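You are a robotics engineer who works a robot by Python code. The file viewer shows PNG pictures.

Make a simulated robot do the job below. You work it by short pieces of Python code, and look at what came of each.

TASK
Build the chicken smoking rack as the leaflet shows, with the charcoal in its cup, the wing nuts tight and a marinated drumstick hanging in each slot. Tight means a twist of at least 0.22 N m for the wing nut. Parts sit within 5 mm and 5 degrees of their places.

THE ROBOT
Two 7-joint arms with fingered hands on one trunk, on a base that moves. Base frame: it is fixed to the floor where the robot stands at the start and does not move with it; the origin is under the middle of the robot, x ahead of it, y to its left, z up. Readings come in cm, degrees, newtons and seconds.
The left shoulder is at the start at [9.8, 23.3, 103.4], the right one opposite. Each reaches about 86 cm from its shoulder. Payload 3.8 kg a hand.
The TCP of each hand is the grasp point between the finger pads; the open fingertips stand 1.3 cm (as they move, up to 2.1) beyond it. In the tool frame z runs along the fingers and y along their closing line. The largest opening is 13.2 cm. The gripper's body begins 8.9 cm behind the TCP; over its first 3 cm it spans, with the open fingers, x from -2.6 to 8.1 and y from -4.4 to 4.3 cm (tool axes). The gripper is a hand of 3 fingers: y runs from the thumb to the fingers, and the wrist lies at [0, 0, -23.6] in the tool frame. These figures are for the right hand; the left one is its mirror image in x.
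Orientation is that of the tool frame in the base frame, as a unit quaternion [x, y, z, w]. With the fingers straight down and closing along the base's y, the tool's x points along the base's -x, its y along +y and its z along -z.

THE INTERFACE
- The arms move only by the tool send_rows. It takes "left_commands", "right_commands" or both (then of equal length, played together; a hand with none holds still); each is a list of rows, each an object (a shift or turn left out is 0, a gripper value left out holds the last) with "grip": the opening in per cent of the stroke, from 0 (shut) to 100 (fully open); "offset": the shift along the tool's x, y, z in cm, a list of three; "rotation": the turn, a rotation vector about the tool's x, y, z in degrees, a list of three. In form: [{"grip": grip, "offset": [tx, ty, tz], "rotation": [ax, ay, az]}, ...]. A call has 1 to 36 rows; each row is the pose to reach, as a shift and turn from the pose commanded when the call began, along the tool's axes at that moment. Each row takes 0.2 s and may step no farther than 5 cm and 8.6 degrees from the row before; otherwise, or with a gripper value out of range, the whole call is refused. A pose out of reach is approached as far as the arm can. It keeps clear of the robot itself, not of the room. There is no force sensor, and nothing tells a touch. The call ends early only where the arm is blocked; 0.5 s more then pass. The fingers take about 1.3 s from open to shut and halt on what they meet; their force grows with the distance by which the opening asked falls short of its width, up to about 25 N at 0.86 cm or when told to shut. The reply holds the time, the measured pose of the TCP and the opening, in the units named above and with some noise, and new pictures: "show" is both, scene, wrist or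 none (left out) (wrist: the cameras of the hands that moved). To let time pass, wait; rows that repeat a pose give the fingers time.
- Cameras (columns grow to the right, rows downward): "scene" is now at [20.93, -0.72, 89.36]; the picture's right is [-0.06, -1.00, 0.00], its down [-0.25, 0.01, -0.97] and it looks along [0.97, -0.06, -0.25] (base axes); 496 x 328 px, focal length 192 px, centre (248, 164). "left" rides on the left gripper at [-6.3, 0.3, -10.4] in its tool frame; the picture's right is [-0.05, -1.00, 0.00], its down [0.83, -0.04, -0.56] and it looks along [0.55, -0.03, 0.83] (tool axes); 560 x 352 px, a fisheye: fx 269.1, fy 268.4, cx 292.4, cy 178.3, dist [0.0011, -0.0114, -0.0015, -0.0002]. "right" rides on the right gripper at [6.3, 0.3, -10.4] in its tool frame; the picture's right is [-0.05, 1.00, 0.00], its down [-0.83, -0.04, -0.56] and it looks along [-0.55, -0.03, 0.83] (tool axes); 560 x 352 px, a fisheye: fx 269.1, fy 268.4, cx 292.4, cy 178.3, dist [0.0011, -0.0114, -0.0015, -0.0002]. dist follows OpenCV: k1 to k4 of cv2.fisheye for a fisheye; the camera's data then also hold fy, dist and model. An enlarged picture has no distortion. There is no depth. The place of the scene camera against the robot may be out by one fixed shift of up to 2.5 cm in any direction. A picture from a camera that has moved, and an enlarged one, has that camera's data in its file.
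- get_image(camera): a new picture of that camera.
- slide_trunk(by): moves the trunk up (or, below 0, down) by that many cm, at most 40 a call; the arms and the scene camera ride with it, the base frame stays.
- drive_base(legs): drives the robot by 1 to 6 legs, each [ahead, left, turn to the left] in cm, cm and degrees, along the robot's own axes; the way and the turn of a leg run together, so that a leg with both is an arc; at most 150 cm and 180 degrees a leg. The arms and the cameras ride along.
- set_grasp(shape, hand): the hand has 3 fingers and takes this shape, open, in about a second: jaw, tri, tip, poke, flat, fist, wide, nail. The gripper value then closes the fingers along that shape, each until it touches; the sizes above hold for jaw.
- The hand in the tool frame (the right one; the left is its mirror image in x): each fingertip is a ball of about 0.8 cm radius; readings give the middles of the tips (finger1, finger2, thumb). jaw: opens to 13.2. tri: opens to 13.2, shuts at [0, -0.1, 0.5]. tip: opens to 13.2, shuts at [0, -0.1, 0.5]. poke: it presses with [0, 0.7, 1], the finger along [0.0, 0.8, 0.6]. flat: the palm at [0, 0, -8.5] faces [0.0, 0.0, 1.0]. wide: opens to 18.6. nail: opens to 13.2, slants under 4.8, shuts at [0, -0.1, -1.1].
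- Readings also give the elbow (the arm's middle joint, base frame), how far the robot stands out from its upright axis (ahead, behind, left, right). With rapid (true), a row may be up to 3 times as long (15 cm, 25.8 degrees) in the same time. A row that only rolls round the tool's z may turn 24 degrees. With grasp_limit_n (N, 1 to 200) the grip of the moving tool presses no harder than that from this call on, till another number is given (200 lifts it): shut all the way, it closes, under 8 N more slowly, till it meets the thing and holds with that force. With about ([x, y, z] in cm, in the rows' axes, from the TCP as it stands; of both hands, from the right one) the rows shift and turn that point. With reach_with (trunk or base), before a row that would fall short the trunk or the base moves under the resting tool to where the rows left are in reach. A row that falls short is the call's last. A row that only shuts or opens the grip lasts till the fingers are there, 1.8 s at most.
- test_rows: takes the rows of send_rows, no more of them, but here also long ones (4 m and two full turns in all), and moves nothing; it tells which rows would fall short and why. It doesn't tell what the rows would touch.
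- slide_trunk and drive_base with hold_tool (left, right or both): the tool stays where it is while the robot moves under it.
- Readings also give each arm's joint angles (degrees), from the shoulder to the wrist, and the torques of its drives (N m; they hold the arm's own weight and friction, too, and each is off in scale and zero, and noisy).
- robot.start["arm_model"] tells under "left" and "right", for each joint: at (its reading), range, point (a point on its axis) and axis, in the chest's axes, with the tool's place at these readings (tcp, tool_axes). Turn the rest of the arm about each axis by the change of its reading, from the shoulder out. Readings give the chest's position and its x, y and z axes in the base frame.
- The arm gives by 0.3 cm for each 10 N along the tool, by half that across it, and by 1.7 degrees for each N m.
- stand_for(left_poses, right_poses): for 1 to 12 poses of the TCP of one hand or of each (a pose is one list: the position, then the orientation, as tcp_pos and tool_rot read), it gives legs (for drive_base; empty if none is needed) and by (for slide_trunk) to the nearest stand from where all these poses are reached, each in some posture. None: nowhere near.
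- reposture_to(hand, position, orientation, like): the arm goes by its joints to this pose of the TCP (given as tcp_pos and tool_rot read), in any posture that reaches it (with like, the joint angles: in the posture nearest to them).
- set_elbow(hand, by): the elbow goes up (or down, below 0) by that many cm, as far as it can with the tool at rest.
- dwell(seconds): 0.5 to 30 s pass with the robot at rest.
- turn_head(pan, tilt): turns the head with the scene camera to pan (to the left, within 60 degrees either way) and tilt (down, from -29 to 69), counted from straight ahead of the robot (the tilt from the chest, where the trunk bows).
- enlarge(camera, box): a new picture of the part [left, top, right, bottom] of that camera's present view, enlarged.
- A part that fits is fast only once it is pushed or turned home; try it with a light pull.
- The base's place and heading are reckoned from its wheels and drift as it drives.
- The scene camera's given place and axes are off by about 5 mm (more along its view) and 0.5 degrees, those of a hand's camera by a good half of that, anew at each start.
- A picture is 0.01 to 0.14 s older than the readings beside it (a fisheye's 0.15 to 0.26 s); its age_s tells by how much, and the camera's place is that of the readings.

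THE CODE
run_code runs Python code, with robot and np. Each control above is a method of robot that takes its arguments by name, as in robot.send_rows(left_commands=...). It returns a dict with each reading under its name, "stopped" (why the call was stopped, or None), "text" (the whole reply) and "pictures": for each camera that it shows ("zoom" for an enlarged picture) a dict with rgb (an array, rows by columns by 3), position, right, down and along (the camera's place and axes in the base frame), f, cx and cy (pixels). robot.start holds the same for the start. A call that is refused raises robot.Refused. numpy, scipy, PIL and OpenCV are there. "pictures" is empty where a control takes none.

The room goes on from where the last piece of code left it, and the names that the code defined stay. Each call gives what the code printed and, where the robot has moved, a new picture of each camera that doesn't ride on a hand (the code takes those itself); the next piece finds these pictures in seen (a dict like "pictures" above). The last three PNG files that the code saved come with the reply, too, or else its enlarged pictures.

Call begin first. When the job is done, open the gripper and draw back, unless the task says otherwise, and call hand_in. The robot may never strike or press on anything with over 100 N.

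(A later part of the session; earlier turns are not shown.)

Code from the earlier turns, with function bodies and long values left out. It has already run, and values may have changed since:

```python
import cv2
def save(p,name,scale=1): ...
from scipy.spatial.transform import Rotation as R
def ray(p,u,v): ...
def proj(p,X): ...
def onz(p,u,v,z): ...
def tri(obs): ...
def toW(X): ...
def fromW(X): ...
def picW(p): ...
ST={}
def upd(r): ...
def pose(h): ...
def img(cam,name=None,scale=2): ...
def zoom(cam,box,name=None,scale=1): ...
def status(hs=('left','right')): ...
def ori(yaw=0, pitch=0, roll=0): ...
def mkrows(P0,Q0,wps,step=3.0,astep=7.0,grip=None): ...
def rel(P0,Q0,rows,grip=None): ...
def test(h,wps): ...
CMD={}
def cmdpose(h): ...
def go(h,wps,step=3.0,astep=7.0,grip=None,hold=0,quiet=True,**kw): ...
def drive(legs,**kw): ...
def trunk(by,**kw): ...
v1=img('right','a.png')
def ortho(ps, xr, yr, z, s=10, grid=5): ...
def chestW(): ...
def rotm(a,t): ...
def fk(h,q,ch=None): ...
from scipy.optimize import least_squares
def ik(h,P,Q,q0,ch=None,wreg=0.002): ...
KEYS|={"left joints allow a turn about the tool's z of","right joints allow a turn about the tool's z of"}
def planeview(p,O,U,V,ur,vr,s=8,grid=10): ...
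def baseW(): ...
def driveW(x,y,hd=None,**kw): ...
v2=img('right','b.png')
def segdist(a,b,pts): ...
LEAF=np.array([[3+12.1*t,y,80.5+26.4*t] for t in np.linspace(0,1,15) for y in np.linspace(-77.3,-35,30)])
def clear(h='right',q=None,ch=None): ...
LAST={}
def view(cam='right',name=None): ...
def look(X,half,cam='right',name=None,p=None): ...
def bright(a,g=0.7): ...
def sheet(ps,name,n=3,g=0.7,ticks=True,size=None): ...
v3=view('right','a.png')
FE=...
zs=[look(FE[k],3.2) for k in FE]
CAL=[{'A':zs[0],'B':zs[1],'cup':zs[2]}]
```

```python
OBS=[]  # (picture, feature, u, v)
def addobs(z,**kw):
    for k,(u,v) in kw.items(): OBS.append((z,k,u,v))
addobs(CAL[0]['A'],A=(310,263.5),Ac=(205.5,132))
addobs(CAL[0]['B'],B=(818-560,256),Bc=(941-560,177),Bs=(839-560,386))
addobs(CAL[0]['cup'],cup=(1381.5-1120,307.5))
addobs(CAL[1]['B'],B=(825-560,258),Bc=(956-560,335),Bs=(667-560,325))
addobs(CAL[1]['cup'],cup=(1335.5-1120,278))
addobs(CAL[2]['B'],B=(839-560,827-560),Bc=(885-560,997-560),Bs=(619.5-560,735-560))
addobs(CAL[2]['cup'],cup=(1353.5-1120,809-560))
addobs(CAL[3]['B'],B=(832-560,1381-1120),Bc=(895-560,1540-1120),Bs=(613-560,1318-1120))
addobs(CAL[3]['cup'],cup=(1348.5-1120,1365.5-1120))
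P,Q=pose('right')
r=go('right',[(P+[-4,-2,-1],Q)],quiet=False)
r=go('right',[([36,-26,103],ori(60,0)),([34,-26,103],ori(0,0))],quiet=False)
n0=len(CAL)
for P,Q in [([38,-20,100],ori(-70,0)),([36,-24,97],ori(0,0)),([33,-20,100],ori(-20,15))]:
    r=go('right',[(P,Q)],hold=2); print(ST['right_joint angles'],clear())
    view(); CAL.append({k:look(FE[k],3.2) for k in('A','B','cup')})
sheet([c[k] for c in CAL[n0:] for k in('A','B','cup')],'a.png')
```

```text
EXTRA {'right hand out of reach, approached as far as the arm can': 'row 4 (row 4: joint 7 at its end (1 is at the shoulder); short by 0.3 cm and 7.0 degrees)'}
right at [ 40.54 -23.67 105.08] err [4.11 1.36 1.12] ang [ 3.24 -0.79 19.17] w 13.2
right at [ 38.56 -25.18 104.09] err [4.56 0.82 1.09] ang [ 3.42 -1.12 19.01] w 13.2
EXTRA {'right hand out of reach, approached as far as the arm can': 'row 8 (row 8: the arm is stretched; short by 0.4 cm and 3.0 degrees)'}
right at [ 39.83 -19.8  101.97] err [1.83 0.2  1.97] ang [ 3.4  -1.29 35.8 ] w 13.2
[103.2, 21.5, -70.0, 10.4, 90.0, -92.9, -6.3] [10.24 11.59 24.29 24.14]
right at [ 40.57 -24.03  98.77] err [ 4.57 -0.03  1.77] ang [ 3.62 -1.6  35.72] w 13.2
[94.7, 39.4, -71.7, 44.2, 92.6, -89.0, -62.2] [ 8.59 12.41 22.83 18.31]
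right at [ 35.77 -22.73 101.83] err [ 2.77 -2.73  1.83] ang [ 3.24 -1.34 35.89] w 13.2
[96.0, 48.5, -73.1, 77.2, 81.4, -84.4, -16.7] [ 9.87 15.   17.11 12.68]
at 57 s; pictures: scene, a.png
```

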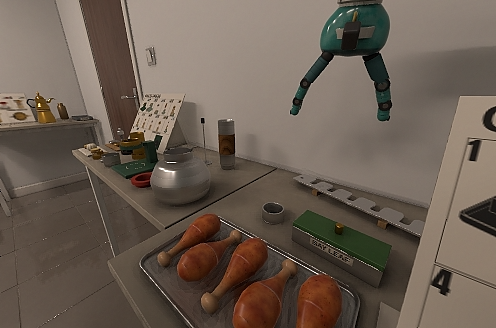

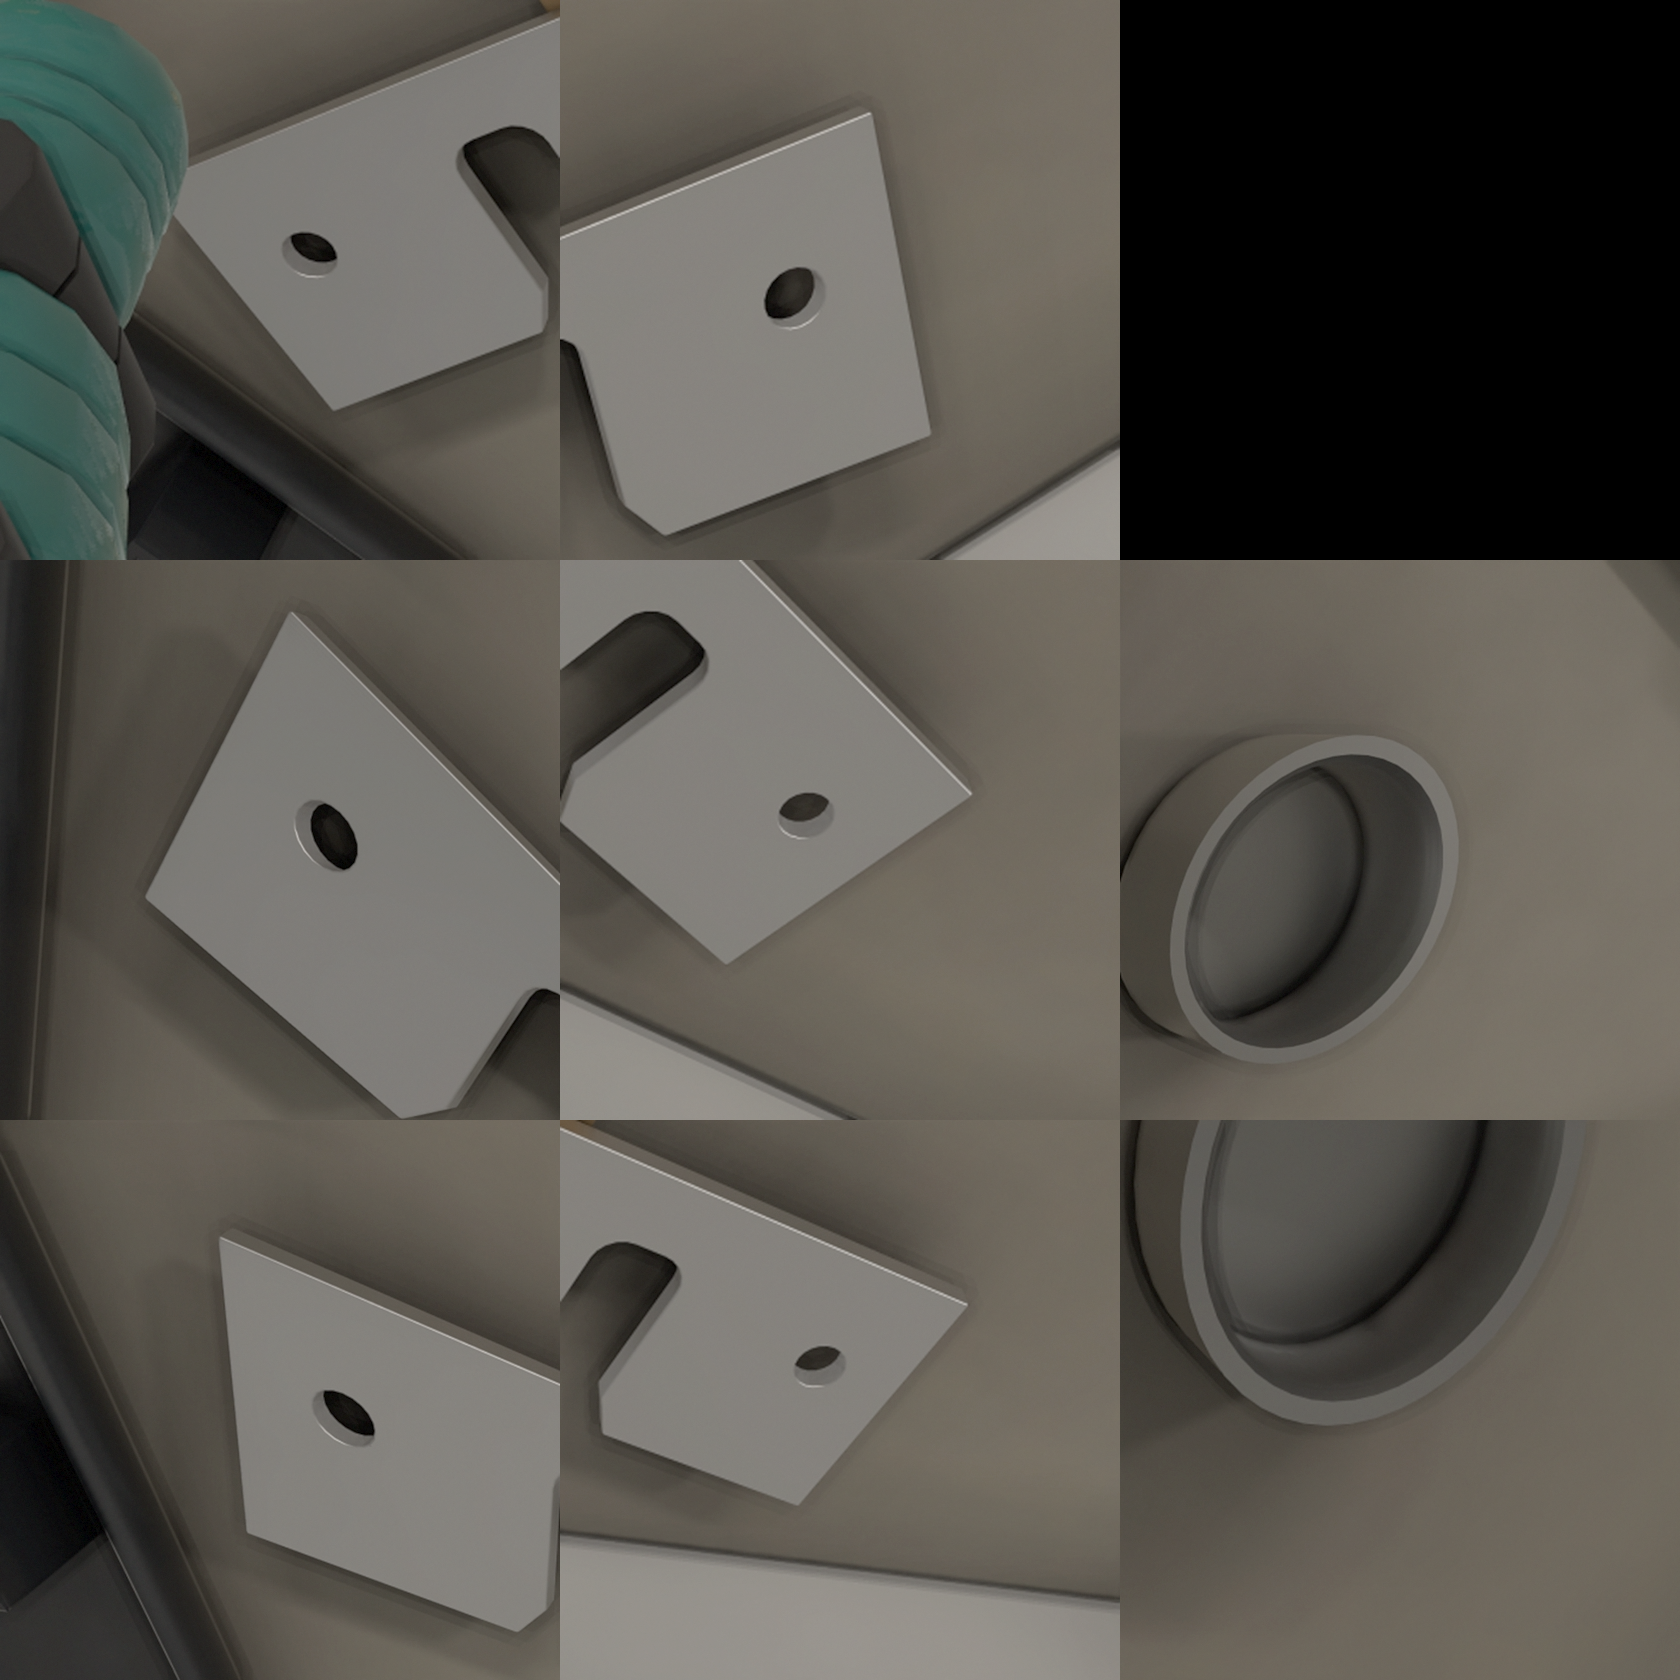

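```python
class Halt(Exception): pass
def go(h,wps,step=3.0,astep=7.0,grip=None,hold=0,quiet=True,tol=0.6,**kw):
    P0,Q0=cmdpose(h); Pm,Qm=pose(h)
    if np.linalg.norm(Pm-P0)>1.5 or np.degrees((Qm*Q0.inv()).magnitude())>4: raise Halt(f'commanded and measured differ {Pm-P0}')
    rows=mkrows(P0,Q0,wps,step,astep)
    rows+= [rows[-1]]*hold
    r=None
    while rows:
        ch,rows=rows[:36],rows[36:]
        r=upd(robot.send_rows(**{h+'_commands':rel(P0,Q0,ch,grip)},**kw))
        P0,Q0=ch[-1]; CMD[h]=(P0,Q0)
        extra={k:r[k] for k in r if k not in KEYS}
        if extra: print('EXTRA',extra)
        if r['stopped'] or any('reach' in k or 'short' in str(v) or 'block' in k for k,v in extra.items()):
            CMD.pop(h); status([h]); raise Halt('fell short or stopped')
    P,Q=pose(h); e=np.linalg.norm(P-P0)
    if not quiet or e>0.3:
        print(h,'at',P,'err',P-P0,'ang',np.degrees((Q*Q0.inv()).as_rotvec()),'w',ST[h+'_grip_width'])
    if e>tol: raise Halt('pose error')
    return r
CMD.clear()
addobs(CAL[4]['A'],A=(309.5,254.5),As=(333.5,411))
addobs(CAL[4]['B'],B=(795.5-560,298),Bc=(871-560,113),Bs=(931.5-560,434))
addobs(CAL[5]['A'],A=(326,835-560),Ac=(291,611.5-560),As=(145,897-560))
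addobs(CAL[5]['B'],B=(806.5-560,815.5-560),Bc=(972-560,794-560),Bs=(726.5-560,965-560))
addobs(CAL[5]['cup'],cup=(1315-1120,899.5-560))
addobs(CAL[6]['A'],A=(344,1418-1120),Ac=(220,1237-1120),As=(247,1532.5-1120))
addobs(CAL[6]['B'],B=(820-560,1366-1120),Bc=(967.5-560,1304.5-1120),Bs=(798-560,1506-1120))
def corr(p,d):
    Rc=np.stack([p['right'],p['down'],p['along']],1); u,_,vt=np.linalg.svd(Rc); Rc=u@vt
    q=dict(p); q['position']=p['position']+Rc@d[:3]
    Rn=Rc@R.from_rotvec(np.radians(d[3:6])).as_matrix()
    q['right'],q['down'],q['along']=Rn.T
    return q
def bundle(OBS,free=True):
    names=sorted({o[1] for o in OBS})
    X0=np.array([tri([(p,u,v) for p,k,u,v in OBS if k==n])[0] for n in names])
    def f(x):
        d=x[:6]*(1 if free else 0);X=x[6:].reshape(-1,3);res=[]
        for p,k,u,v in OBS:
            q=corr(p,d);Xk=X[names.index(k)]
            res+=list((proj(q,Xk)-[u,v])/q['f']*np.linalg.norm(Xk-q['position']))
        return np.r_[np.array(res)/0.04,x[:3]/0.3,x[3:6]/0.3]
    s=least_squares(f,np.r_[np.zeros(6),X0.ravel()])
    res=s.fun[:-6]*0.04
    cov=np.linalg.inv(s.jac.T@s.jac)
    print('rms',res.std(),'d',s.x[:6],'sd',np.sqrt(np.diag(cov))[:6])
    return s.x[:6],dict(zip(names,s.x[6:].reshape(-1,3))),res.reshape(-1,2)
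bundle(OBS,False)
d,X,res=bundle(OBS)
for k in X: print(k,X[k])
for o,e in zip(OBS,res): print(o[1],e,end='; ')
print(np.linalg.norm(X['A']-X['B']),np.linalg.norm(X['Ac']-X['Bc']),np.linalg.norm(X['Ac']-X['As']),np.linalg.norm(X['Bc']-X['Bs']))
```

```text
rms 0.12932947515570986 d [0. 0. 0. 0. 0. 0.] sd [0.3 0.3 0.3 0.3 0.3 0.3]
rms 0.07218586380321772 d [ 0.23 -0.35  0.42 -0.18  0.06 -0.26] sd [0.06 0.07 0.06 0.09 0.09 0.08]
A [ 41.79 -41.08  80.16]
Ac [ 39.16 -42.09  80.04]
As [ 44.3  -43.37  80.35]
B [ 49.82 -11.93  79.96]
Bc [47.98 -9.77 80.  ]
Bs [ 53.26 -11.16  79.97]
cup [ 29.05 -14.63  80.57]
A [0.01 0.09]; Ac [0.03 0.09]; B [-0.04  0.02]; Bc [-0.05  0.03]; Bs [-0.03  0.02]; cup [-0.09 -0.06]; B [ 0.02 -0.06]; Bc [ 0.   -0.06]; Bs [ 0.03 -0.06]; cup [-0.    0.02]; B [ 0.03 -0.05]; Bc [ 0.04 -0.08]; Bs [ 0.04 -0.06]; cup [-0.02 -0.02]; B [0.05 0.04]; Bc [0.06 0.04]; Bs [0.06 0.03]; cup [0.01 0.11]; A [ 0.03 -0.09]; As [ 0.   -0.05]; B [ 0.12 -0.15]; Bc [ 0.11 -0.18]; Bs [ 0.16 -0.12]; A [0.07 0.04]; Ac [0.07 0.05]; As [0.06 0.05]; B [-0.03  0.01]; Bc [-0.01  0.02]; Bs [-0.03  0.01]; cup [-0.04  0.04]; A [-0.14 -0.02]; Ac [-0.12 -0.06]; As [-0.12  0.03]; B [-0.09  0.12]; Bc [-0.08  0.13]; Bs [-0.1   0.12]; 30.238668424941377 33.50890211898547 5.305937507985244 5.459767653468145
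at 57 s; pictures: none, as the robot has not moved
```

```python
np.set_printoptions(precision=3)
for i in range(6):
    upd(robot.dwell(seconds=0.5)); P,Q=pose('right')
    p=img('right'); z=zoom('right',[200,100,260,160])
    print(P,ST['right_tool_rot'],p['position'],p['along'],z['position'],z['along'],ST['right_joint angles'],ST['right_joint torques'][-1])
r=robot.get_image(camera='right'); print(r['text'], r['taken'])
print(r['pictures']['right']['position'].tolist(),r['pictures']['right']['along'].tolist(),r['pictures']['right']['dist'].tolist())
np.set_printoptions(precision=2)
```

```text
[ 35.761 -22.709 101.84 ] [-0.544, 0.827, 0.1, 0.102] [ 27.114 -25.369 109.97 ] [ 0.732  0.218 -0.645] [ 27.114 -25.369 109.97 ] [ 0.732  0.218 -0.645] [96.0, 48.5, -73.1, 77.2, 81.5, -84.4, -16.9] -0.02
[ 35.753 -22.716 101.84 ] [-0.544, 0.827, 0.1, 0.102] [ 27.107 -25.362 109.96 ] [ 0.732  0.218 -0.645] [ 27.107 -25.362 109.96 ] [ 0.732  0.218 -0.645] [96.0, 48.5, -73.1, 77.1, 81.5, -84.4, -16.9] -0.02
[ 35.753 -22.716 101.84 ] [-0.544, 0.827, 0.1, 0.102] [ 27.107 -25.362 109.97 ] [ 0.732  0.218 -0.645] [ 27.107 -25.362 109.97 ] [ 0.732  0.218 -0.645] [96.0, 48.5, -73.1, 77.1, 81.5, -84.4, -16.9] -0.04
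[ 35.753 -22.716 101.84 ] [-0.544, 0.827, 0.1, 0.102] [ 27.114 -25.369 109.97 ] [ 0.732  0.218 -0.645] [ 27.114 -25.369 109.97 ] [ 0.732  0.218 -0.645] [96.0, 48.5, -73.1, 77.1, 81.5, -84.4, -16.9] 0.03
[ 35.753 -22.716 101.84 ] [-0.544, 0.827, 0.1, 0.102] [ 27.114 -25.369 109.97 ] [ 0.732  0.218 -0.645] [ 27.114 -25.369 109.97 ] [ 0.732  0.218 -0.645] [96.0, 48.5, -73.1, 77.1, 81.5, -84.4, -16.9] 0.02
[ 35.753 -22.716 101.84 ] [-0.544, 0.827, 0.1, 0.102] [ 27.114 -25.369 109.97 ] [ 0.732  0.218 -0.645] [ 27.114 -25.369 109.97 ] [ 0.732  0.218 -0.645] [96.0, 48.5, -73.1, 77.1, 81.5, -84.4, -16.9] -0.01
taken 
[77.77, 7.77, 109.97] [0.2904, 0.7065, -0.6454] [0.0011, -0.0114, -0.0015, -0.0002]
at 60 s; pictures: scene, 111_zoom.png, 114_zoom.png, 117_zoom.png
```

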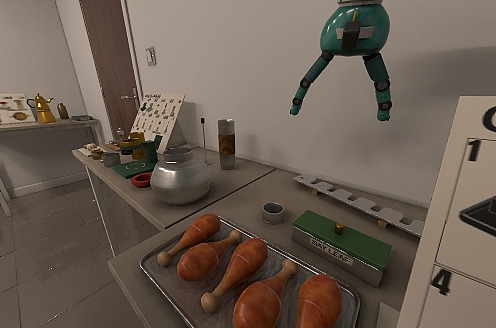

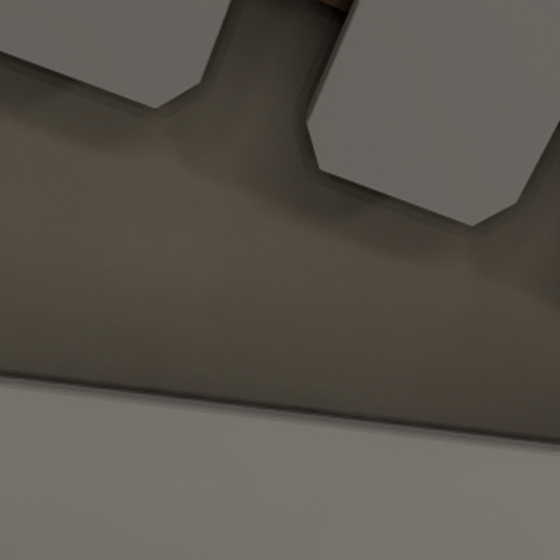

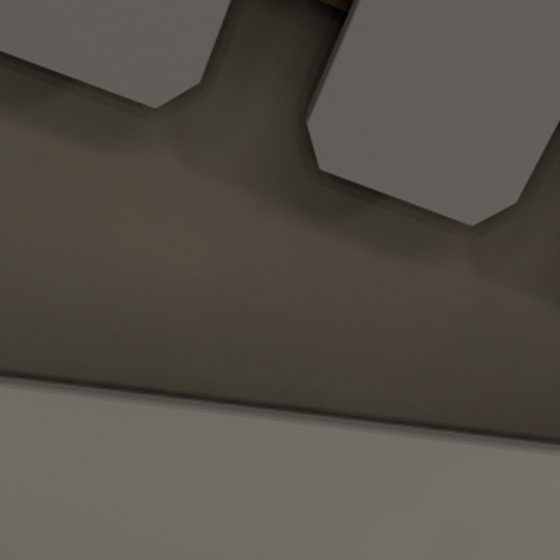

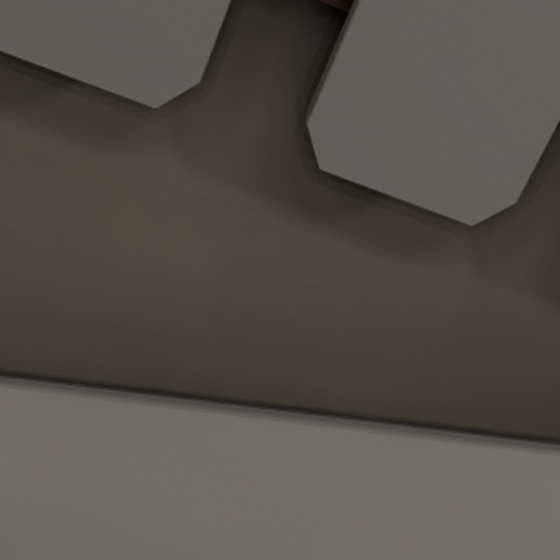

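```python
def bundle2(OBS,sp=0.06,sa=0.12,fs=0.003):
    names=sorted({o[1] for o in OBS})
    vk=[tuple(np.round(o[0]['position']/0.5)) for o in OBS]
    views=[]
    vi=[]
    for o in OBS:
        for i,(a,b) in enumerate(views):
            if np.linalg.norm(a-o[0]['position'])<0.1 and np.linalg.norm(b-o[0]['along'])<0.01: vi.append(i);break
        else: views.append((o[0]['position'],o[0]['along'])); vi.append(len(views)-1)
    nv=len(views)
    X0=np.array([tri([(p,u,v) for p,k,u,v in OBS if k==n])[0] for n in names])
    def f(x):
        d=x[:6];e=x[7:7+6*nv].reshape(-1,6);X=x[7+6*nv:].reshape(-1,3);res=[]
        for (p,k,u,v),i in zip(OBS,vi):
            q=corr(p,d+e[i]);q['f']=q['f']*(1+x[6]);Xk=X[names.index(k)]
            res+=list((proj(q,Xk)-[u,v])/q['f']*np.linalg.norm(Xk-q['position']))
        return np.r_[np.array(res)/0.015,x[:3]/0.3,x[3:6]/0.3,x[6]/fs,(e/np.array([sp]*3+[sa]*3)).ravel()]
    s=least_squares(f,np.r_[np.zeros(7+6*nv),X0.ravel()])
    res=s.fun[:2*len(OBS)]*0.015
    cov=np.linalg.inv(s.jac.T@s.jac)
    print('rms',res.std(),'d',s.x[:6],'f',s.x[6],'sd',np.sqrt(np.diag(cov))[:7]); print(s.x[7:7+6*nv].reshape(-1,6))
    return s.x[:6],dict(zip(names,s.x[7+6*nv:].reshape(-1,3)))
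d,X=bundle2(OBS,fs=0.01)
d,X=bundle2(OBS,fs=0.00001)
for k in X: print(k,X[k])
print(np.linalg.norm(X['A']-X['B']),np.linalg.norm(X['Ac']-X['Bc']),np.linalg.norm(X['Ac']-X['As']),np.linalg.norm(X['Bc']-X['Bs']))
```

```text
rms 0.005919484686328986 d [ 0.04 -0.25  0.11 -0.2   0.13  0.37] f 0.007482879457661012 sd [0.08 0.16 0.21 0.13 0.17 0.21 0.  ]
[[-0.03 -0.    0.05 -0.03  0.05 -0.12]
 [ 0.01 -0.01  0.01  0.03  0.01  0.05]
 [ 0.   -0.02 -0.    0.05  0.02  0.02]
 [ 0.02  0.03 -0.05 -0.06  0.02  0.08]
 [ 0.01 -0.04 -0.06  0.08  0.09 -0.11]
 [ 0.04 -0.01  0.07  0.01 -0.02 -0.01]
 [-0.05  0.04 -0.02 -0.11 -0.17  0.16]]
rms 0.006062418777478899 d [ 0.06 -0.16  0.16 -0.15  0.11  0.35] f 4.136318897522238e-08 sd [0.08 0.15 0.2  0.13 0.17 0.21 0.  ]
[[-0.03 -0.02  0.07 -0.    0.06 -0.16]
 [ 0.   -0.01  0.04  0.03  0.02  0.05]
 [ 0.   -0.01 -0.02  0.04  0.01  0.04]
 [ 0.02  0.03 -0.06 -0.07  0.02  0.09]
 [ 0.02 -0.04 -0.05  0.08  0.12 -0.13]
 [ 0.03 -0.02  0.05  0.01 -0.06 -0.  ]
 [-0.05  0.05 -0.02 -0.12 -0.17  0.16]]
A [ 41.7  -41.26  80.11]
Ac [ 39.03 -42.23  80.05]
As [ 44.25 -43.68  80.12]
B [ 49.92 -12.02  80.19]
Bc [48.1  -9.83 80.23]
Bs [ 53.36 -11.28  80.2 ]
cup [ 29.13 -14.61  80.99]
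30.378139899834224 33.655355742494066 5.421244849597656 5.4613003731355825
at 60 s; pictures: none, as the robot has not moved
```

```python
DCAM={'right':d.copy(),'left':np.zeros(6),'scene':np.zeros(6)}
def img(cam,name=None,scale=2):
    r=robot.get_image(camera=cam); p=picW(r['pictures'][cam]); raw=p; p=corr(p,DCAM[cam]); p['raw']=raw
    if name: save(bright(p['rgb'],0.8),name,scale)
    return p
def zoom(cam,box,name=None,scale=1):
    r=robot.enlarge(camera=cam,box=[int(b) for b in box]); p=picW(r['pictures']['zoom']); raw=p; p=corr(p,DCAM[cam]); p['raw']=raw
    if name: save(bright(p['rgb'],0.8),name,scale)
    return p
r=go('right',[([35,-25,110],ori(0,0)),([36,-63,108],ori(0,0))],quiet=False); status(['right']); print(clear())
r=go('right',[([38,-63,100],ori(0,0))],hold=2,quiet=False); print(clear())
t1=view('right','a.png')
FE.update(SL=np.array([44.5,-48.3,82]),SR=np.array([45.2,-78.7,82]),ring=np.array([50.3,-63.5,79.5]))
T1=[look(FE[k],3.5) for k in('SL','ring','SR')]
sheet(T1,'b.png',g=0.5)
```

```text
right at [ 35.94 -63.04 107.83] err [-0.06 -0.04 -0.17] ang [ 0.16 -0.2  -0.17] w 13.2
t 63.4 base [-22.76 -47.84] 39.1 chest [-23.04 -48.67 117.68] trunk [-47.5, 0.6]
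right [ 35.94 -63.04 107.83] x [-1.  0. -0.] y [0. 1. 0.] z [ 0.  0. -1.] w 13.2 jaw
   q [83.4, 109.8, -66.5, 104.7, 109.3, -92.7, -34.1] elbow [ 16.97 -85.97 128.95] tq [7.85, 5.21, 5.78, -1.74, -0.02, -0.13, 0.04]
[14.15 19.   16.32 15.38]
right at [ 37.78 -62.97  99.86] err [-0.22  0.03 -0.14] ang [ 0.1  -0.05 -0.17] w 13.2
[13.03 16.8  18.23 13.75]
at 64 s; pictures: scene, a.png, b.png
```

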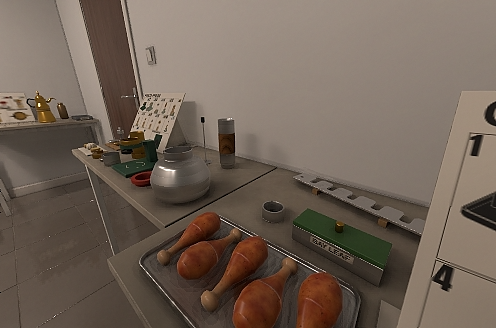

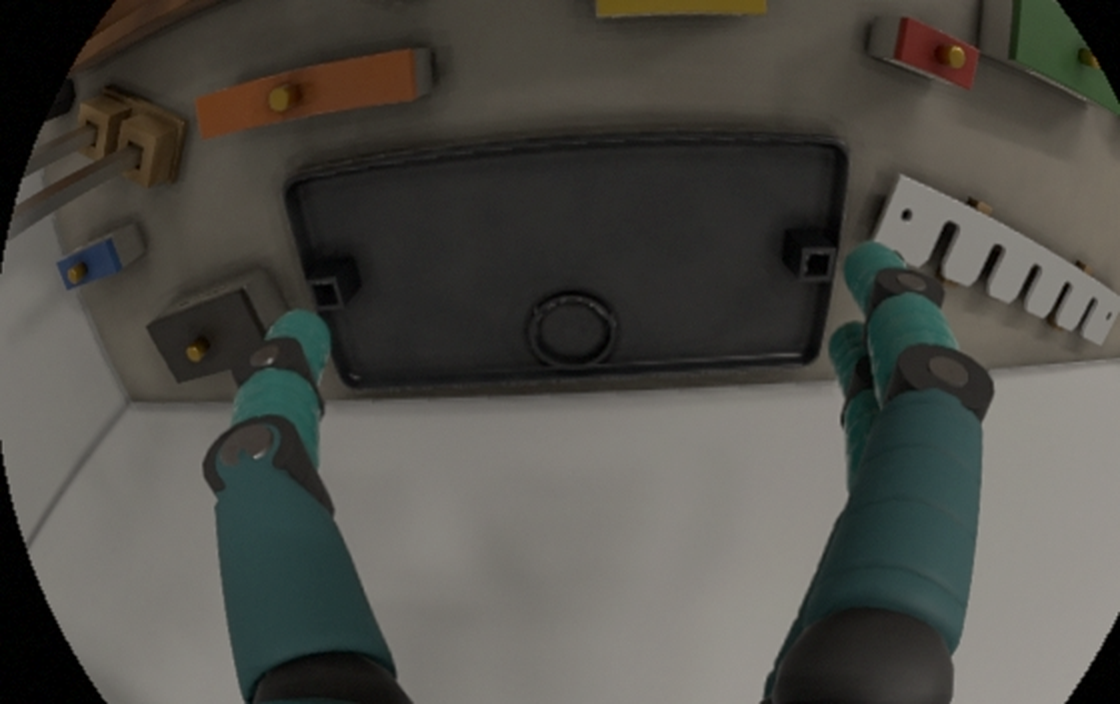

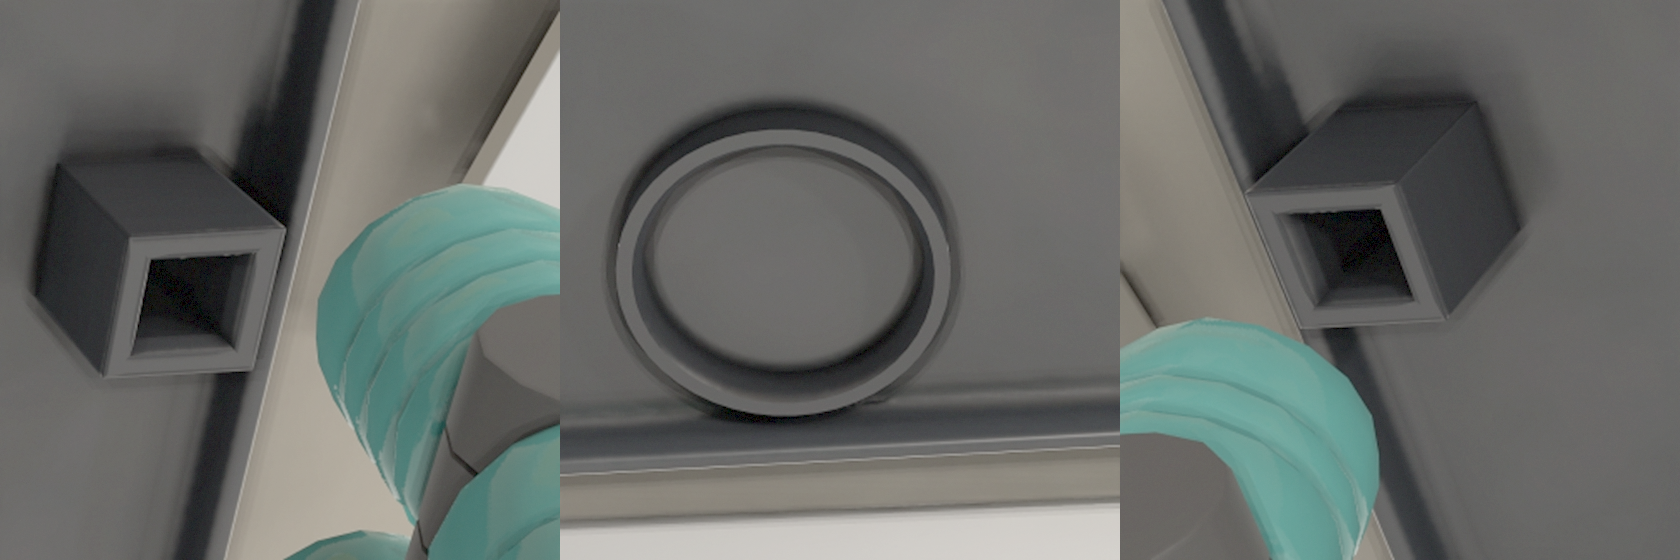

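```python
r=go('right',[([42,-53,96],ori(0,0))],hold=2); print(clear(),ST['right_joint angles'])
t2=view('right'); T2=[look(FE[k],3.5) for k in('SL','ring','SR')]
r=go('right',[([42,-74,96],ori(0,0))],hold=2); print(clear(),ST['right_joint angles'])
t3=view('right','a.png'); T3=[look(FE[k],3.5) for k in('SL','ring','SR')]
sheet(T2+T3,'b.png',g=0.5)
```

```text
[ 9.81 14.63 22.4  17.61] [80.1, 87.0, -74.2, 90.1, 99.4, -81.5, -29.8]
[13.66 16.91 22.16 17.38] [65.9, 112.0, -76.8, 91.5, 110.4, -71.0, -57.4]
at 68 s; pictures: scene, a.png, b.png
```

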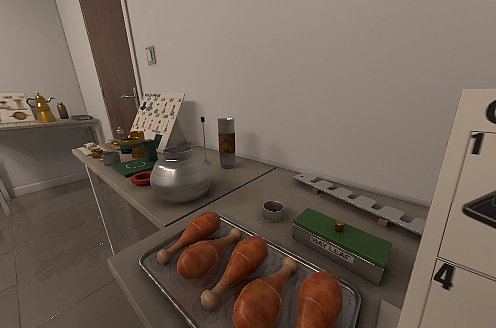

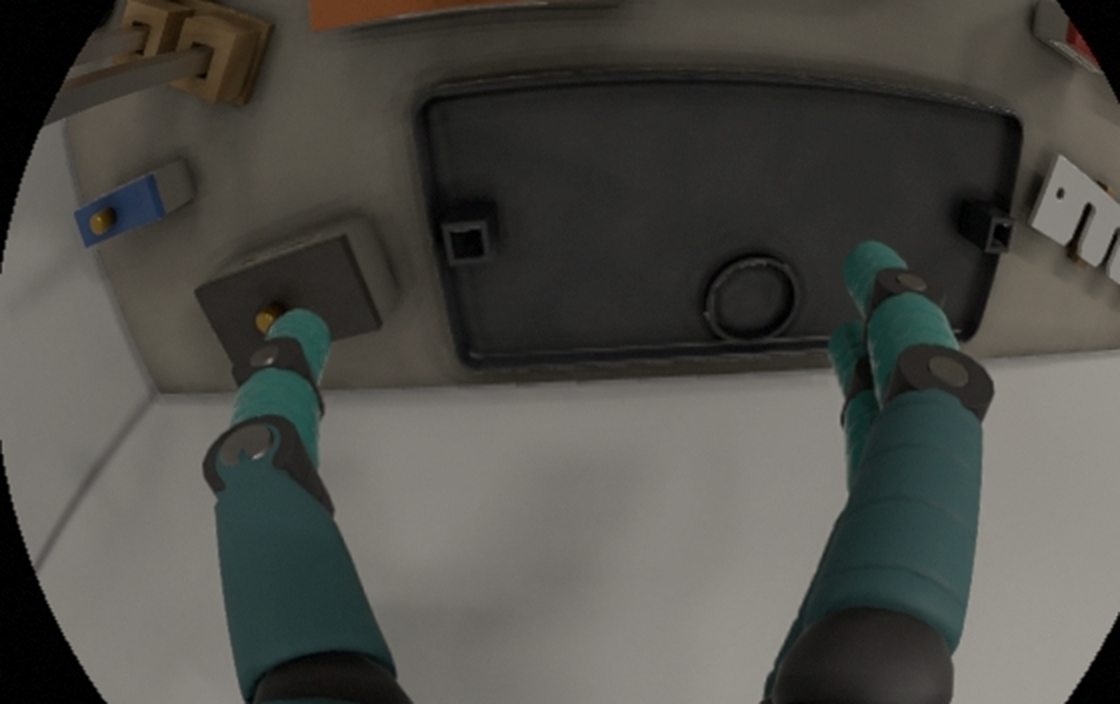

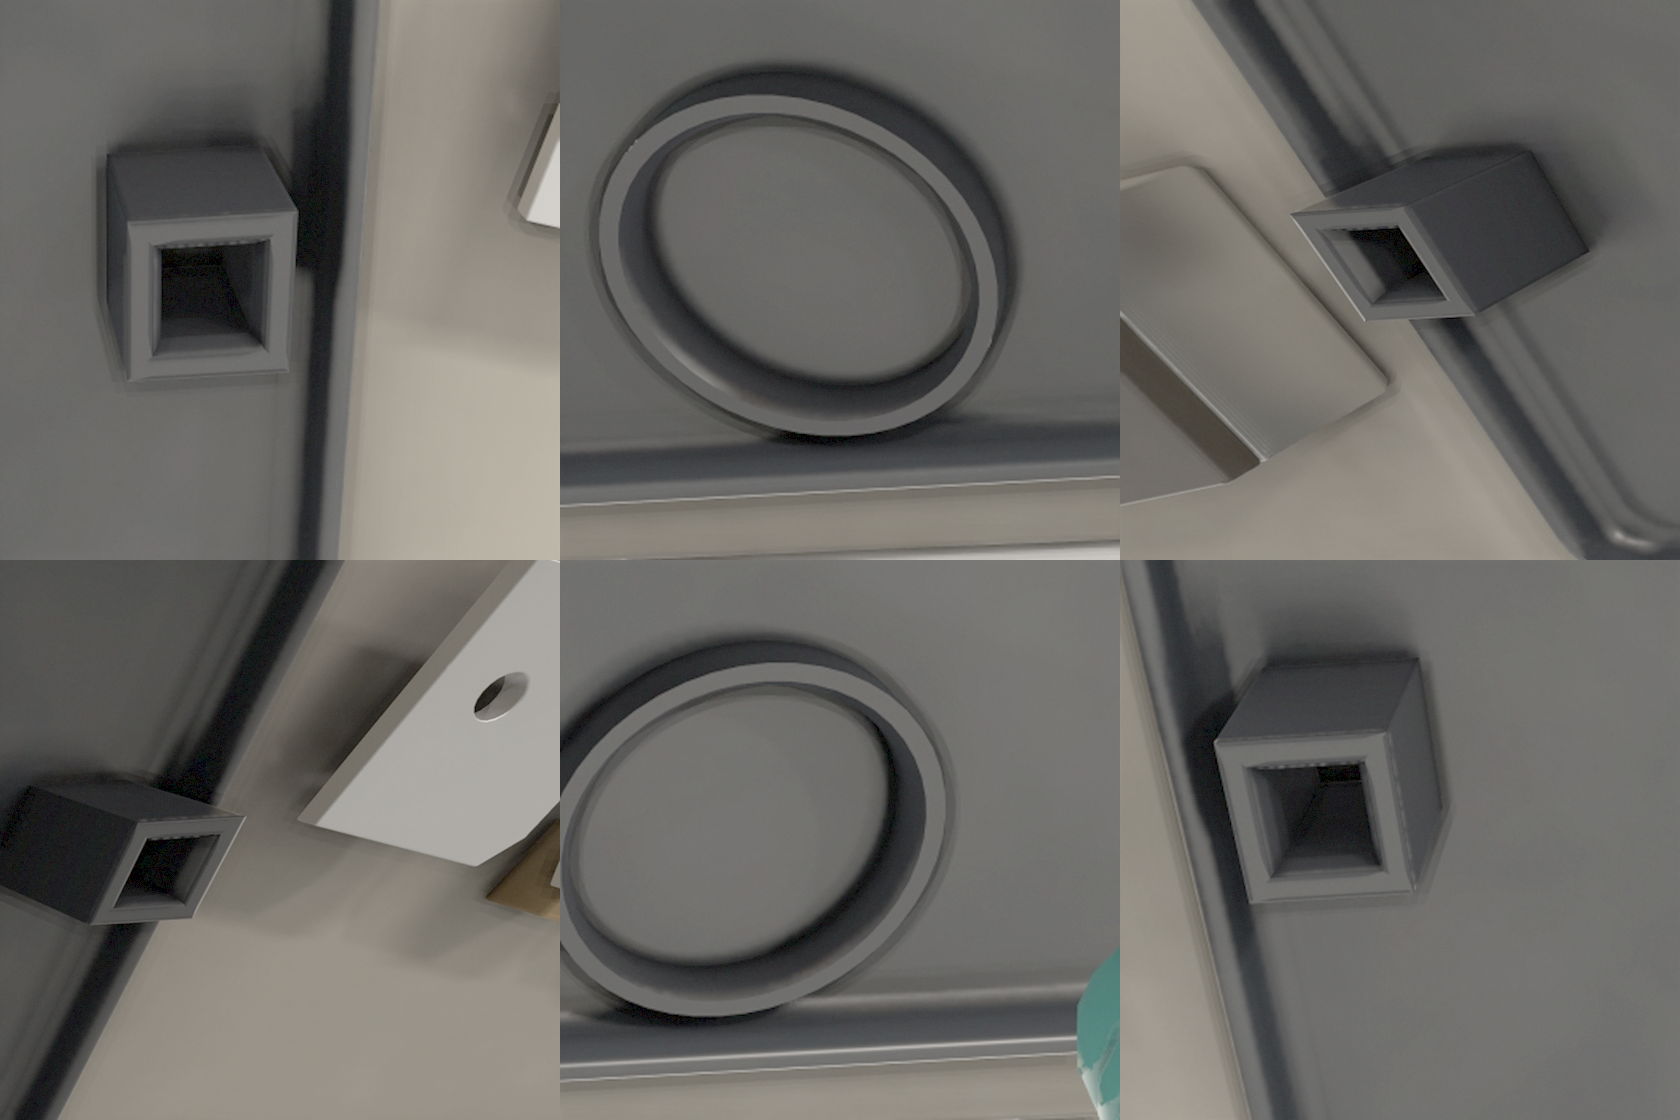

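```python
def addobs(z,**kw):
    z=z.get('raw',z)
    for k,(u,v) in kw.items(): OBS.append((z,k,u%560,v%560))
# corners: 1 near/-y, 2 near/+y, 3 far/+y, 4 far/-y ; b = bottom
addobs(T1[0],L1=(130,238),L2=(285,228),L3=(252,370),L4=(104,378),L1b=(58,163))
addobs(T2[0],L1=(129,223),L2=(297,210),L3=(290,372),L4=(127,381),L1b=(107,154))
addobs(T3[0],L1=(138,822),L2=(246,816),L3=(192,918),L4=(91,924),L1b=(29,787))
addobs(T1[2],R1=(1248,192),R2=(1396,184),R3=(1447,319),R4=(1300,328),R2b=(1476,102))
addobs(T2[2],R1=(1291,214),R2=(1407,206),R3=(1475,315),R4=(1365,321),R2b=(1531,152))
addobs(T3[2],R1=(1215,741),R2=(1387,731),R3=(1413,892),R4=(1250,904),R2b=(1417,659))
addobs(T1[1],ring=(783,272.5)); addobs(T2[1],ring=(798.5,265.5)); addobs(T3[1],ring=(751,839.5))
addobs(T3[0],A=(501,696.5),As=(299,820))
d,X=bundle2(OBS,fs=0.00001)
DCAM['right']=d.copy()
for k in X: print(k,X[k])
SL=np.mean([X['L%d'%i] for i in(1,2,3,4)],0);SR=np.mean([X['R%d'%i] for i in(1,2,3,4)],0)
print(SL,SR,np.linalg.norm(SL-SR),np.degrees(np.arctan2(*(SL-SR)[:2])))
z=T2[0]
print([onz(z,u,v,SL[2]) for u,v in [(151,244),(274,235),(271,353),(149,358)]])
z=T1[1]
print(onz(z,617-560,272,X['ring'][2])-onz(z,949-560,272,X['ring'][2]),onz(z,633-560,272,X['ring'][2])-onz(z,933-560,272,X['ring'][2]))
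z=corr(CAL[2]['cup'],d)
print(onz(z,1228-1120,809-560,X['cup'][2])-onz(z,1479-1120,809-560,X['cup'][2]),onz(z,1242-1120,809-560,X['cup'][2])-onz(z,1465-1120,809-560,X['cup'][2]))
print([onz(T1[1],1000-560,v,78.4) for v in (505,)])
```

```text
rms 0.012987579646404903 d [-0.1  -0.12  0.11 -0.05  0.4   0.34] f 1.7403458373015106e-08 sd [0.07 0.15 0.19 0.12 0.11 0.08 0.  ]
[[-0.02 -0.04  0.05  0.08  0.02 -0.11]
 [ 0.   -0.    0.02  0.02  0.01  0.03]
 [-0.01  0.   -0.03  0.02 -0.03  0.04]
 [ 0.01  0.04 -0.07 -0.09 -0.02  0.09]
 [ 0.01 -0.04  0.03  0.17  0.18 -0.15]
 [ 0.05 -0.05  0.11  0.01 -0.08  0.04]
 [-0.05  0.04 -0.02 -0.04 -0.2   0.36]
 [ 0.03 -0.01 -0.02 -0.03 -0.05 -0.07]
 [-0.03  0.04 -0.05 -0.12 -0.03 -0.12]
 [-0.    0.01 -0.02 -0.01  0.28 -0.07]]
A [ 41.81 -41.43  79.71]
Ac [ 39.11 -42.45  79.61]
As [ 44.48 -44.03  79.43]
B [ 49.97 -11.91  79.99]
Bc [48.13 -9.71 80.04]
Bs [ 53.43 -11.16  80.  ]
L1 [ 43.49 -50.22  81.82]
L1b [ 43.5  -50.2   78.69]
L2 [ 43.46 -48.    81.86]
L3 [ 45.73 -47.97  81.86]
L4 [ 45.72 -50.23  81.88]
R1 [ 43.72 -81.06  81.5 ]
R2 [ 43.71 -78.82  81.49]
R2b [ 43.74 -78.83  78.34]
R3 [ 45.96 -78.79  81.55]
R4 [ 45.98 -81.07  81.52]
cup [ 29.04 -14.56  80.83]
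ring [ 50.09 -64.4   79.44]
[ 44.6  -49.1   81.85] [ 44.84 -79.93  81.51] 30.83143019749227 -0.4510437660006611
[array([ 43.75, -49.85,  81.85]), array([ 43.73, -48.23,  81.85]), array([ 45.38, -48.19,  81.85]), array([ 45.34, -49.86,  81.85])]
[-0.36 -5.67  0.  ] [-0.33 -5.13  0.  ]
[3.83 2.85 0.  ] [3.41 2.53 0.  ]
[array([ 56.18, -60.73,  78.4 ])]
at 68 s; pictures: none, as the robot has not moved
```

```python
def bundle3(OBS,cons,sp=0.06,sa=0.12,fs=0.00001,verbose=False):
    names=sorted({o[1] for o in OBS}); views=[];vi=[]
    for o in OBS:
        for i,(a,b) in enumerate(views):
            if np.linalg.norm(a-o[0]['position'])<0.1 and np.linalg.norm(b-o[0]['along'])<0.01: vi.append(i);break
        else: views.append((o[0]['position'],o[0]['along'])); vi.append(len(views)-1)
    nv=len(views)
    X0=np.array([tri([(p,u,v) for p,k,u,v in OBS if k==n])[0] for n in names])
    def f(x):
        d=x[:6];e=x[7:7+6*nv].reshape(-1,6);X=x[7+6*nv:].reshape(-1,3);res=[]
        for (p,k,u,v),i in zip(OBS,vi):
            q=corr(p,d+e[i]);q['f']=q['f']*(1+x[6]);Xk=X[names.index(k)]
            res+=list((proj(q,Xk)-[u,v])/q['f']*np.linalg.norm(Xk-q['position']))
        return np.r_[np.array(res)/0.015,x[:3]/0.3,x[3:6]/0.3,x[6]/fs,(e/np.array([sp]*3+[sa]*3)).ravel(),np.array(cons(dict(zip(names,X))))/0.02]
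    s=least_squares(f,np.r_[np.zeros(7+6*nv),X0.ravel()])
    res=s.fun[:2*len(OBS)]*0.015
    cov=np.linalg.inv(s.jac.T@s.jac)
    print('cost',s.cost,'rms',res.std(),'d',s.x[:6],'f',s.x[6],'sd',np.sqrt(np.diag(cov))[:7])
    if verbose:
        print(s.x[7:7+6*nv].reshape(-1,6)); print([(o[1],i,np.round(e,2).tolist()) for o,i,e in zip(OBS,vi,res.reshape(-1,2)) if np.abs(e).max()>0.03])
    return s.x[:6],dict(zip(names,s.x[7+6*nv:].reshape(-1,3)))
def cons(X):
    c=[X[k][2]-X['A'][2] for k in('Ac','As','B','Bc','Bs')]
    c+=[X[k][2]-X['L1'][2] for k in('L2','L3','L4','R1','R2','R3','R4')]
    SL=np.mean([X['L%d'%i] for i in(1,2,3,4)],0);SR=np.mean([X['R%d'%i] for i in(1,2,3,4)],0)
    c+=[np.linalg.norm(SL-SR)-np.linalg.norm(X['A']-X['B'])]
    return c
d,X=bundle3(OBS,cons,fs=0.02,verbose=True)
print(np.linalg.norm(X['A']-X['B']),X['A'],X['L1'],X['L1b'])
d,X=bundle3(OBS,cons,verbose=True)
for k in X: print(k,X[k])
print(np.linalg.norm(X['A']-X['B']))
```

```text
cost 141.26529108942552 rms 0.015776499255268982 d [ 0.13 -0.23  0.06 -0.25  0.01  0.24] f -0.006252131127953899 sd [0.06 0.15 0.19 0.11 0.09 0.08 0.  ]
[[-0.06 -0.08  0.04  0.09  0.07 -0.09]
 [-0.   -0.02  0.08  0.07  0.01  0.12]
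 [ 0.   -0.01 -0.04  0.06 -0.02  0.08]
 [ 0.02  0.03 -0.07 -0.06 -0.01  0.15]
 [ 0.03 -0.02 -0.01  0.1   0.18 -0.02]
 [ 0.04 -0.01  0.09  0.05 -0.23  0.02]
 [-0.05  0.07 -0.06 -0.06 -0.22  0.24]
 [ 0.04 -0.03  0.03 -0.05 -0.02 -0.15]
 [-0.01  0.05 -0.   -0.11  0.06 -0.16]
 [-0.    0.01 -0.06 -0.12  0.18 -0.16]]
[('As', 6, [-0.01, -0.05]), ('ring', 7, [0.03, -0.0]), ('A', 9, [-0.04, -0.07]), ('As', 9, [0.05, 0.08])]
30.999444685040643 [ 41.74 -41.65  79.74] [ 43.49 -50.1   81.68] [ 43.51 -50.09  78.5 ]
cost 142.96502270310765 rms 0.01583308064666552 d [ 0.14 -0.33 -0.04 -0.3  -0.01  0.25] f -5.4205369887913493e-08 sd [0.06 0.14 0.19 0.11 0.09 0.08 0.  ]
[[-0.06 -0.07  0.    0.08  0.06 -0.08]
 [-0.   -0.02  0.06  0.08  0.01  0.14]
 [ 0.   -0.02 -0.03  0.06 -0.01  0.08]
 [ 0.02  0.03 -0.06 -0.05 -0.    0.15]
 [ 0.02 -0.01 -0.02  0.08  0.15  0.  ]
 [ 0.04 -0.01  0.13  0.04 -0.23  0.  ]
 [-0.05  0.06 -0.06 -0.04 -0.23  0.21]
 [ 0.04 -0.03  0.02 -0.05 -0.01 -0.14]
 [-0.02  0.05  0.01 -0.13  0.06 -0.16]
 [ 0.01  0.01 -0.05 -0.13  0.19 -0.15]]
[('A', 6, [0.0, 0.03]), ('As', 6, [-0.01, -0.05]), ('ring', 7, [0.03, -0.0]), ('A', 9, [-0.04, -0.07]), ('As', 9, [0.05, 0.08])]
A [ 41.72 -41.65  79.64]
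Ac [ 38.97 -42.62  79.63]
As [ 44.38 -44.25  79.46]
B [ 50.17 -11.85  79.63]
Bc [48.31 -9.6  79.65]
Bs [ 53.68 -11.1   79.64]
L1 [ 43.46 -50.11  81.59]
L1b [ 43.49 -50.1   78.4 ]
L2 [ 43.44 -47.85  81.58]
L3 [ 45.72 -47.82  81.58]
L4 [ 45.71 -50.09  81.61]
R1 [ 43.6  -81.06  81.58]
R2 [ 43.6  -78.81  81.57]
R2b [ 43.65 -78.86  78.38]
R3 [ 45.86 -78.8   81.6 ]
R4 [ 45.88 -81.09  81.6 ]
cup [ 28.95 -14.47  80.39]
ring [ 50.05 -64.38  79.38]
30.9732957723075
at 68 s; pictures: none, as the robot has not moved
```

```python
OBS=[o for o in OBS if not(o[1]=='As' and o[2]==299)]
d,X=bundle3(OBS,cons,verbose=True)
for k in X: print(k,X[k])
print(np.linalg.norm(X['A']-X['B']))
DCAM['right']=d.copy()
SL=np.mean([X['L%d'%i] for i in(1,2,3,4)],0);SR=np.mean([X['R%d'%i] for i in(1,2,3,4)],0); print(SL,SR)
X1=X
```

```text
cost 42.15292530799541 rms 0.008955821685120692 d [ 0.07 -0.21  0.02 -0.07  0.08  0.27] f 1.0967045817776357e-08 sd [0.06 0.14 0.19 0.11 0.09 0.08 0.  ]
[[-0.05 -0.05  0.    0.04  0.06 -0.19]
 [ 0.   -0.01  0.05  0.04  0.03  0.07]
 [ 0.01 -0.   -0.03  0.02  0.02  0.08]
 [ 0.03  0.04 -0.07 -0.09  0.02  0.14]
 [ 0.04 -0.02 -0.04  0.02  0.15 -0.15]
 [ 0.01 -0.03  0.14 -0.   -0.12 -0.03]
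 [-0.05  0.04 -0.03 -0.1  -0.17  0.14]
 [ 0.02 -0.03  0.01  0.02 -0.07 -0.  ]
 [-0.01  0.05 -0.02 -0.07 -0.05 -0.02]
 [ 0.01  0.01 -0.    0.09  0.15  0.01]]
[('ring', 7, [0.03, -0.01])]
A [ 41.77 -41.62  79.67]
Ac [ 39.05 -42.58  79.66]
As [ 44.38 -44.08  79.67]
B [ 50.12 -11.85  79.66]
Bc [48.27 -9.61 79.68]
Bs [ 53.63 -11.1   79.66]
L1 [ 43.45 -50.16  81.59]
L1b [ 43.46 -50.15  78.43]
L2 [ 43.44 -47.9   81.59]
L3 [ 45.72 -47.88  81.59]
L4 [ 45.7  -50.15  81.62]
R1 [ 43.5  -81.05  81.59]
R2 [ 43.5  -78.8   81.58]
R2b [ 43.54 -78.85  78.4 ]
R3 [ 45.76 -78.8   81.6 ]
R4 [ 45.77 -81.07  81.6 ]
cup [ 28.97 -14.51  80.49]
ring [ 49.98 -64.44  79.35]
30.91107600220791
[ 44.58 -49.02  81.6 ] [ 44.63 -79.93  81.59]
at 68 s; pictures: none, as the robot has not moved
```

```python
def grip(h,g,n=1,**kw):
    r=upd(robot.send_rows(**{h+'_commands':[{'grip':float(g)}]*n},**kw))
    extra={k:r[k] for k in r if k not in KEYS}
    if extra: print('EXTRA',extra)
    return ST[h+'_grip_width']
def shape(s,h='right'):
    r=upd(robot.set_grasp(shape=s,hand=h)); return r
r=go('right',[([40,-70,104],ori(0,0)),([36,-40,108],ori(0,0)),([28,-18,100],ori(30,0)),([24,-14,96],ori(38,0))],hold=1,quiet=False); print(clear())
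r=upd(robot.turn_head(pan=0,tilt=0))
s1=view('scene','a.png')
P,Q=pose('right'); ims=[]
for g in (40,10,0):
    print(g,grip('right',g),ST['right_fingertips'])
    view('scene'); ims.append(look(P+[0,0,6],9,'scene'))
grip('right',100); shape('tip')
for g in (40,10,0):
    print(g,grip('right',g),ST['right_fingertips'])
    view('scene'); ims.append(look(P+[0,0,6],9,'scene'))
grip('right',100); shape('nail')
for g in (40,10,0):
    print(g,grip('right',g),ST['right_fingertips'])
    view('scene'); ims.append(look(P+[0,0,6],9,'scene'))
sheet([i['rgb'] for i in ims],'b.png')
```

```text
right at [ 24.06 -14.13  95.86] err [ 0.06 -0.13 -0.14] ang [ 0.3  -0.38 -0.23] w 13.2
[ 7.48  8.96 18.25 14.53]
40 4.77 [[1.19, 3.1, 0.51], [-1.25, 3.09, 0.47], [-0.09, -3.23, 0.28]]
10 1.43 [[1.21, 1.45, 0.46], [-1.23, 1.38, 0.49], [0.03, -1.32, 0.23]]
0 0.0 [[1.22, 0.22, 0.43], [-1.24, 0.16, 0.44], [-0.02, -0.14, 0.26]]
40 5.17 [[1.22, 3.4, 0.51], [-1.17, 3.51, 0.5], [-0.01, -3.44, 0.41]]
10 1.19 [[1.17, 1.32, 0.52], [-1.22, 1.4, 0.49], [0.07, -1.2, 0.31]]
0 0.01 [[1.18, 0.2, 0.34], [-1.29, 0.34, 0.41], [-0.02, -0.11, 0.24]]
40 5.3 [[1.21, 3.39, -0.68], [-1.19, 3.51, -0.82], [0.01, -3.53, -0.8]]
10 1.28 [[1.17, 1.44, -1.08], [-1.21, 1.39, -1.09], [0.04, -1.66, -1.24]]
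0 0.0 [[1.16, 0.3, -1.15], [-1.24, 0.34, -1.19], [0.01, -0.47, -1.37]]
at 94 s; pictures: scene, a.png, b.png
```

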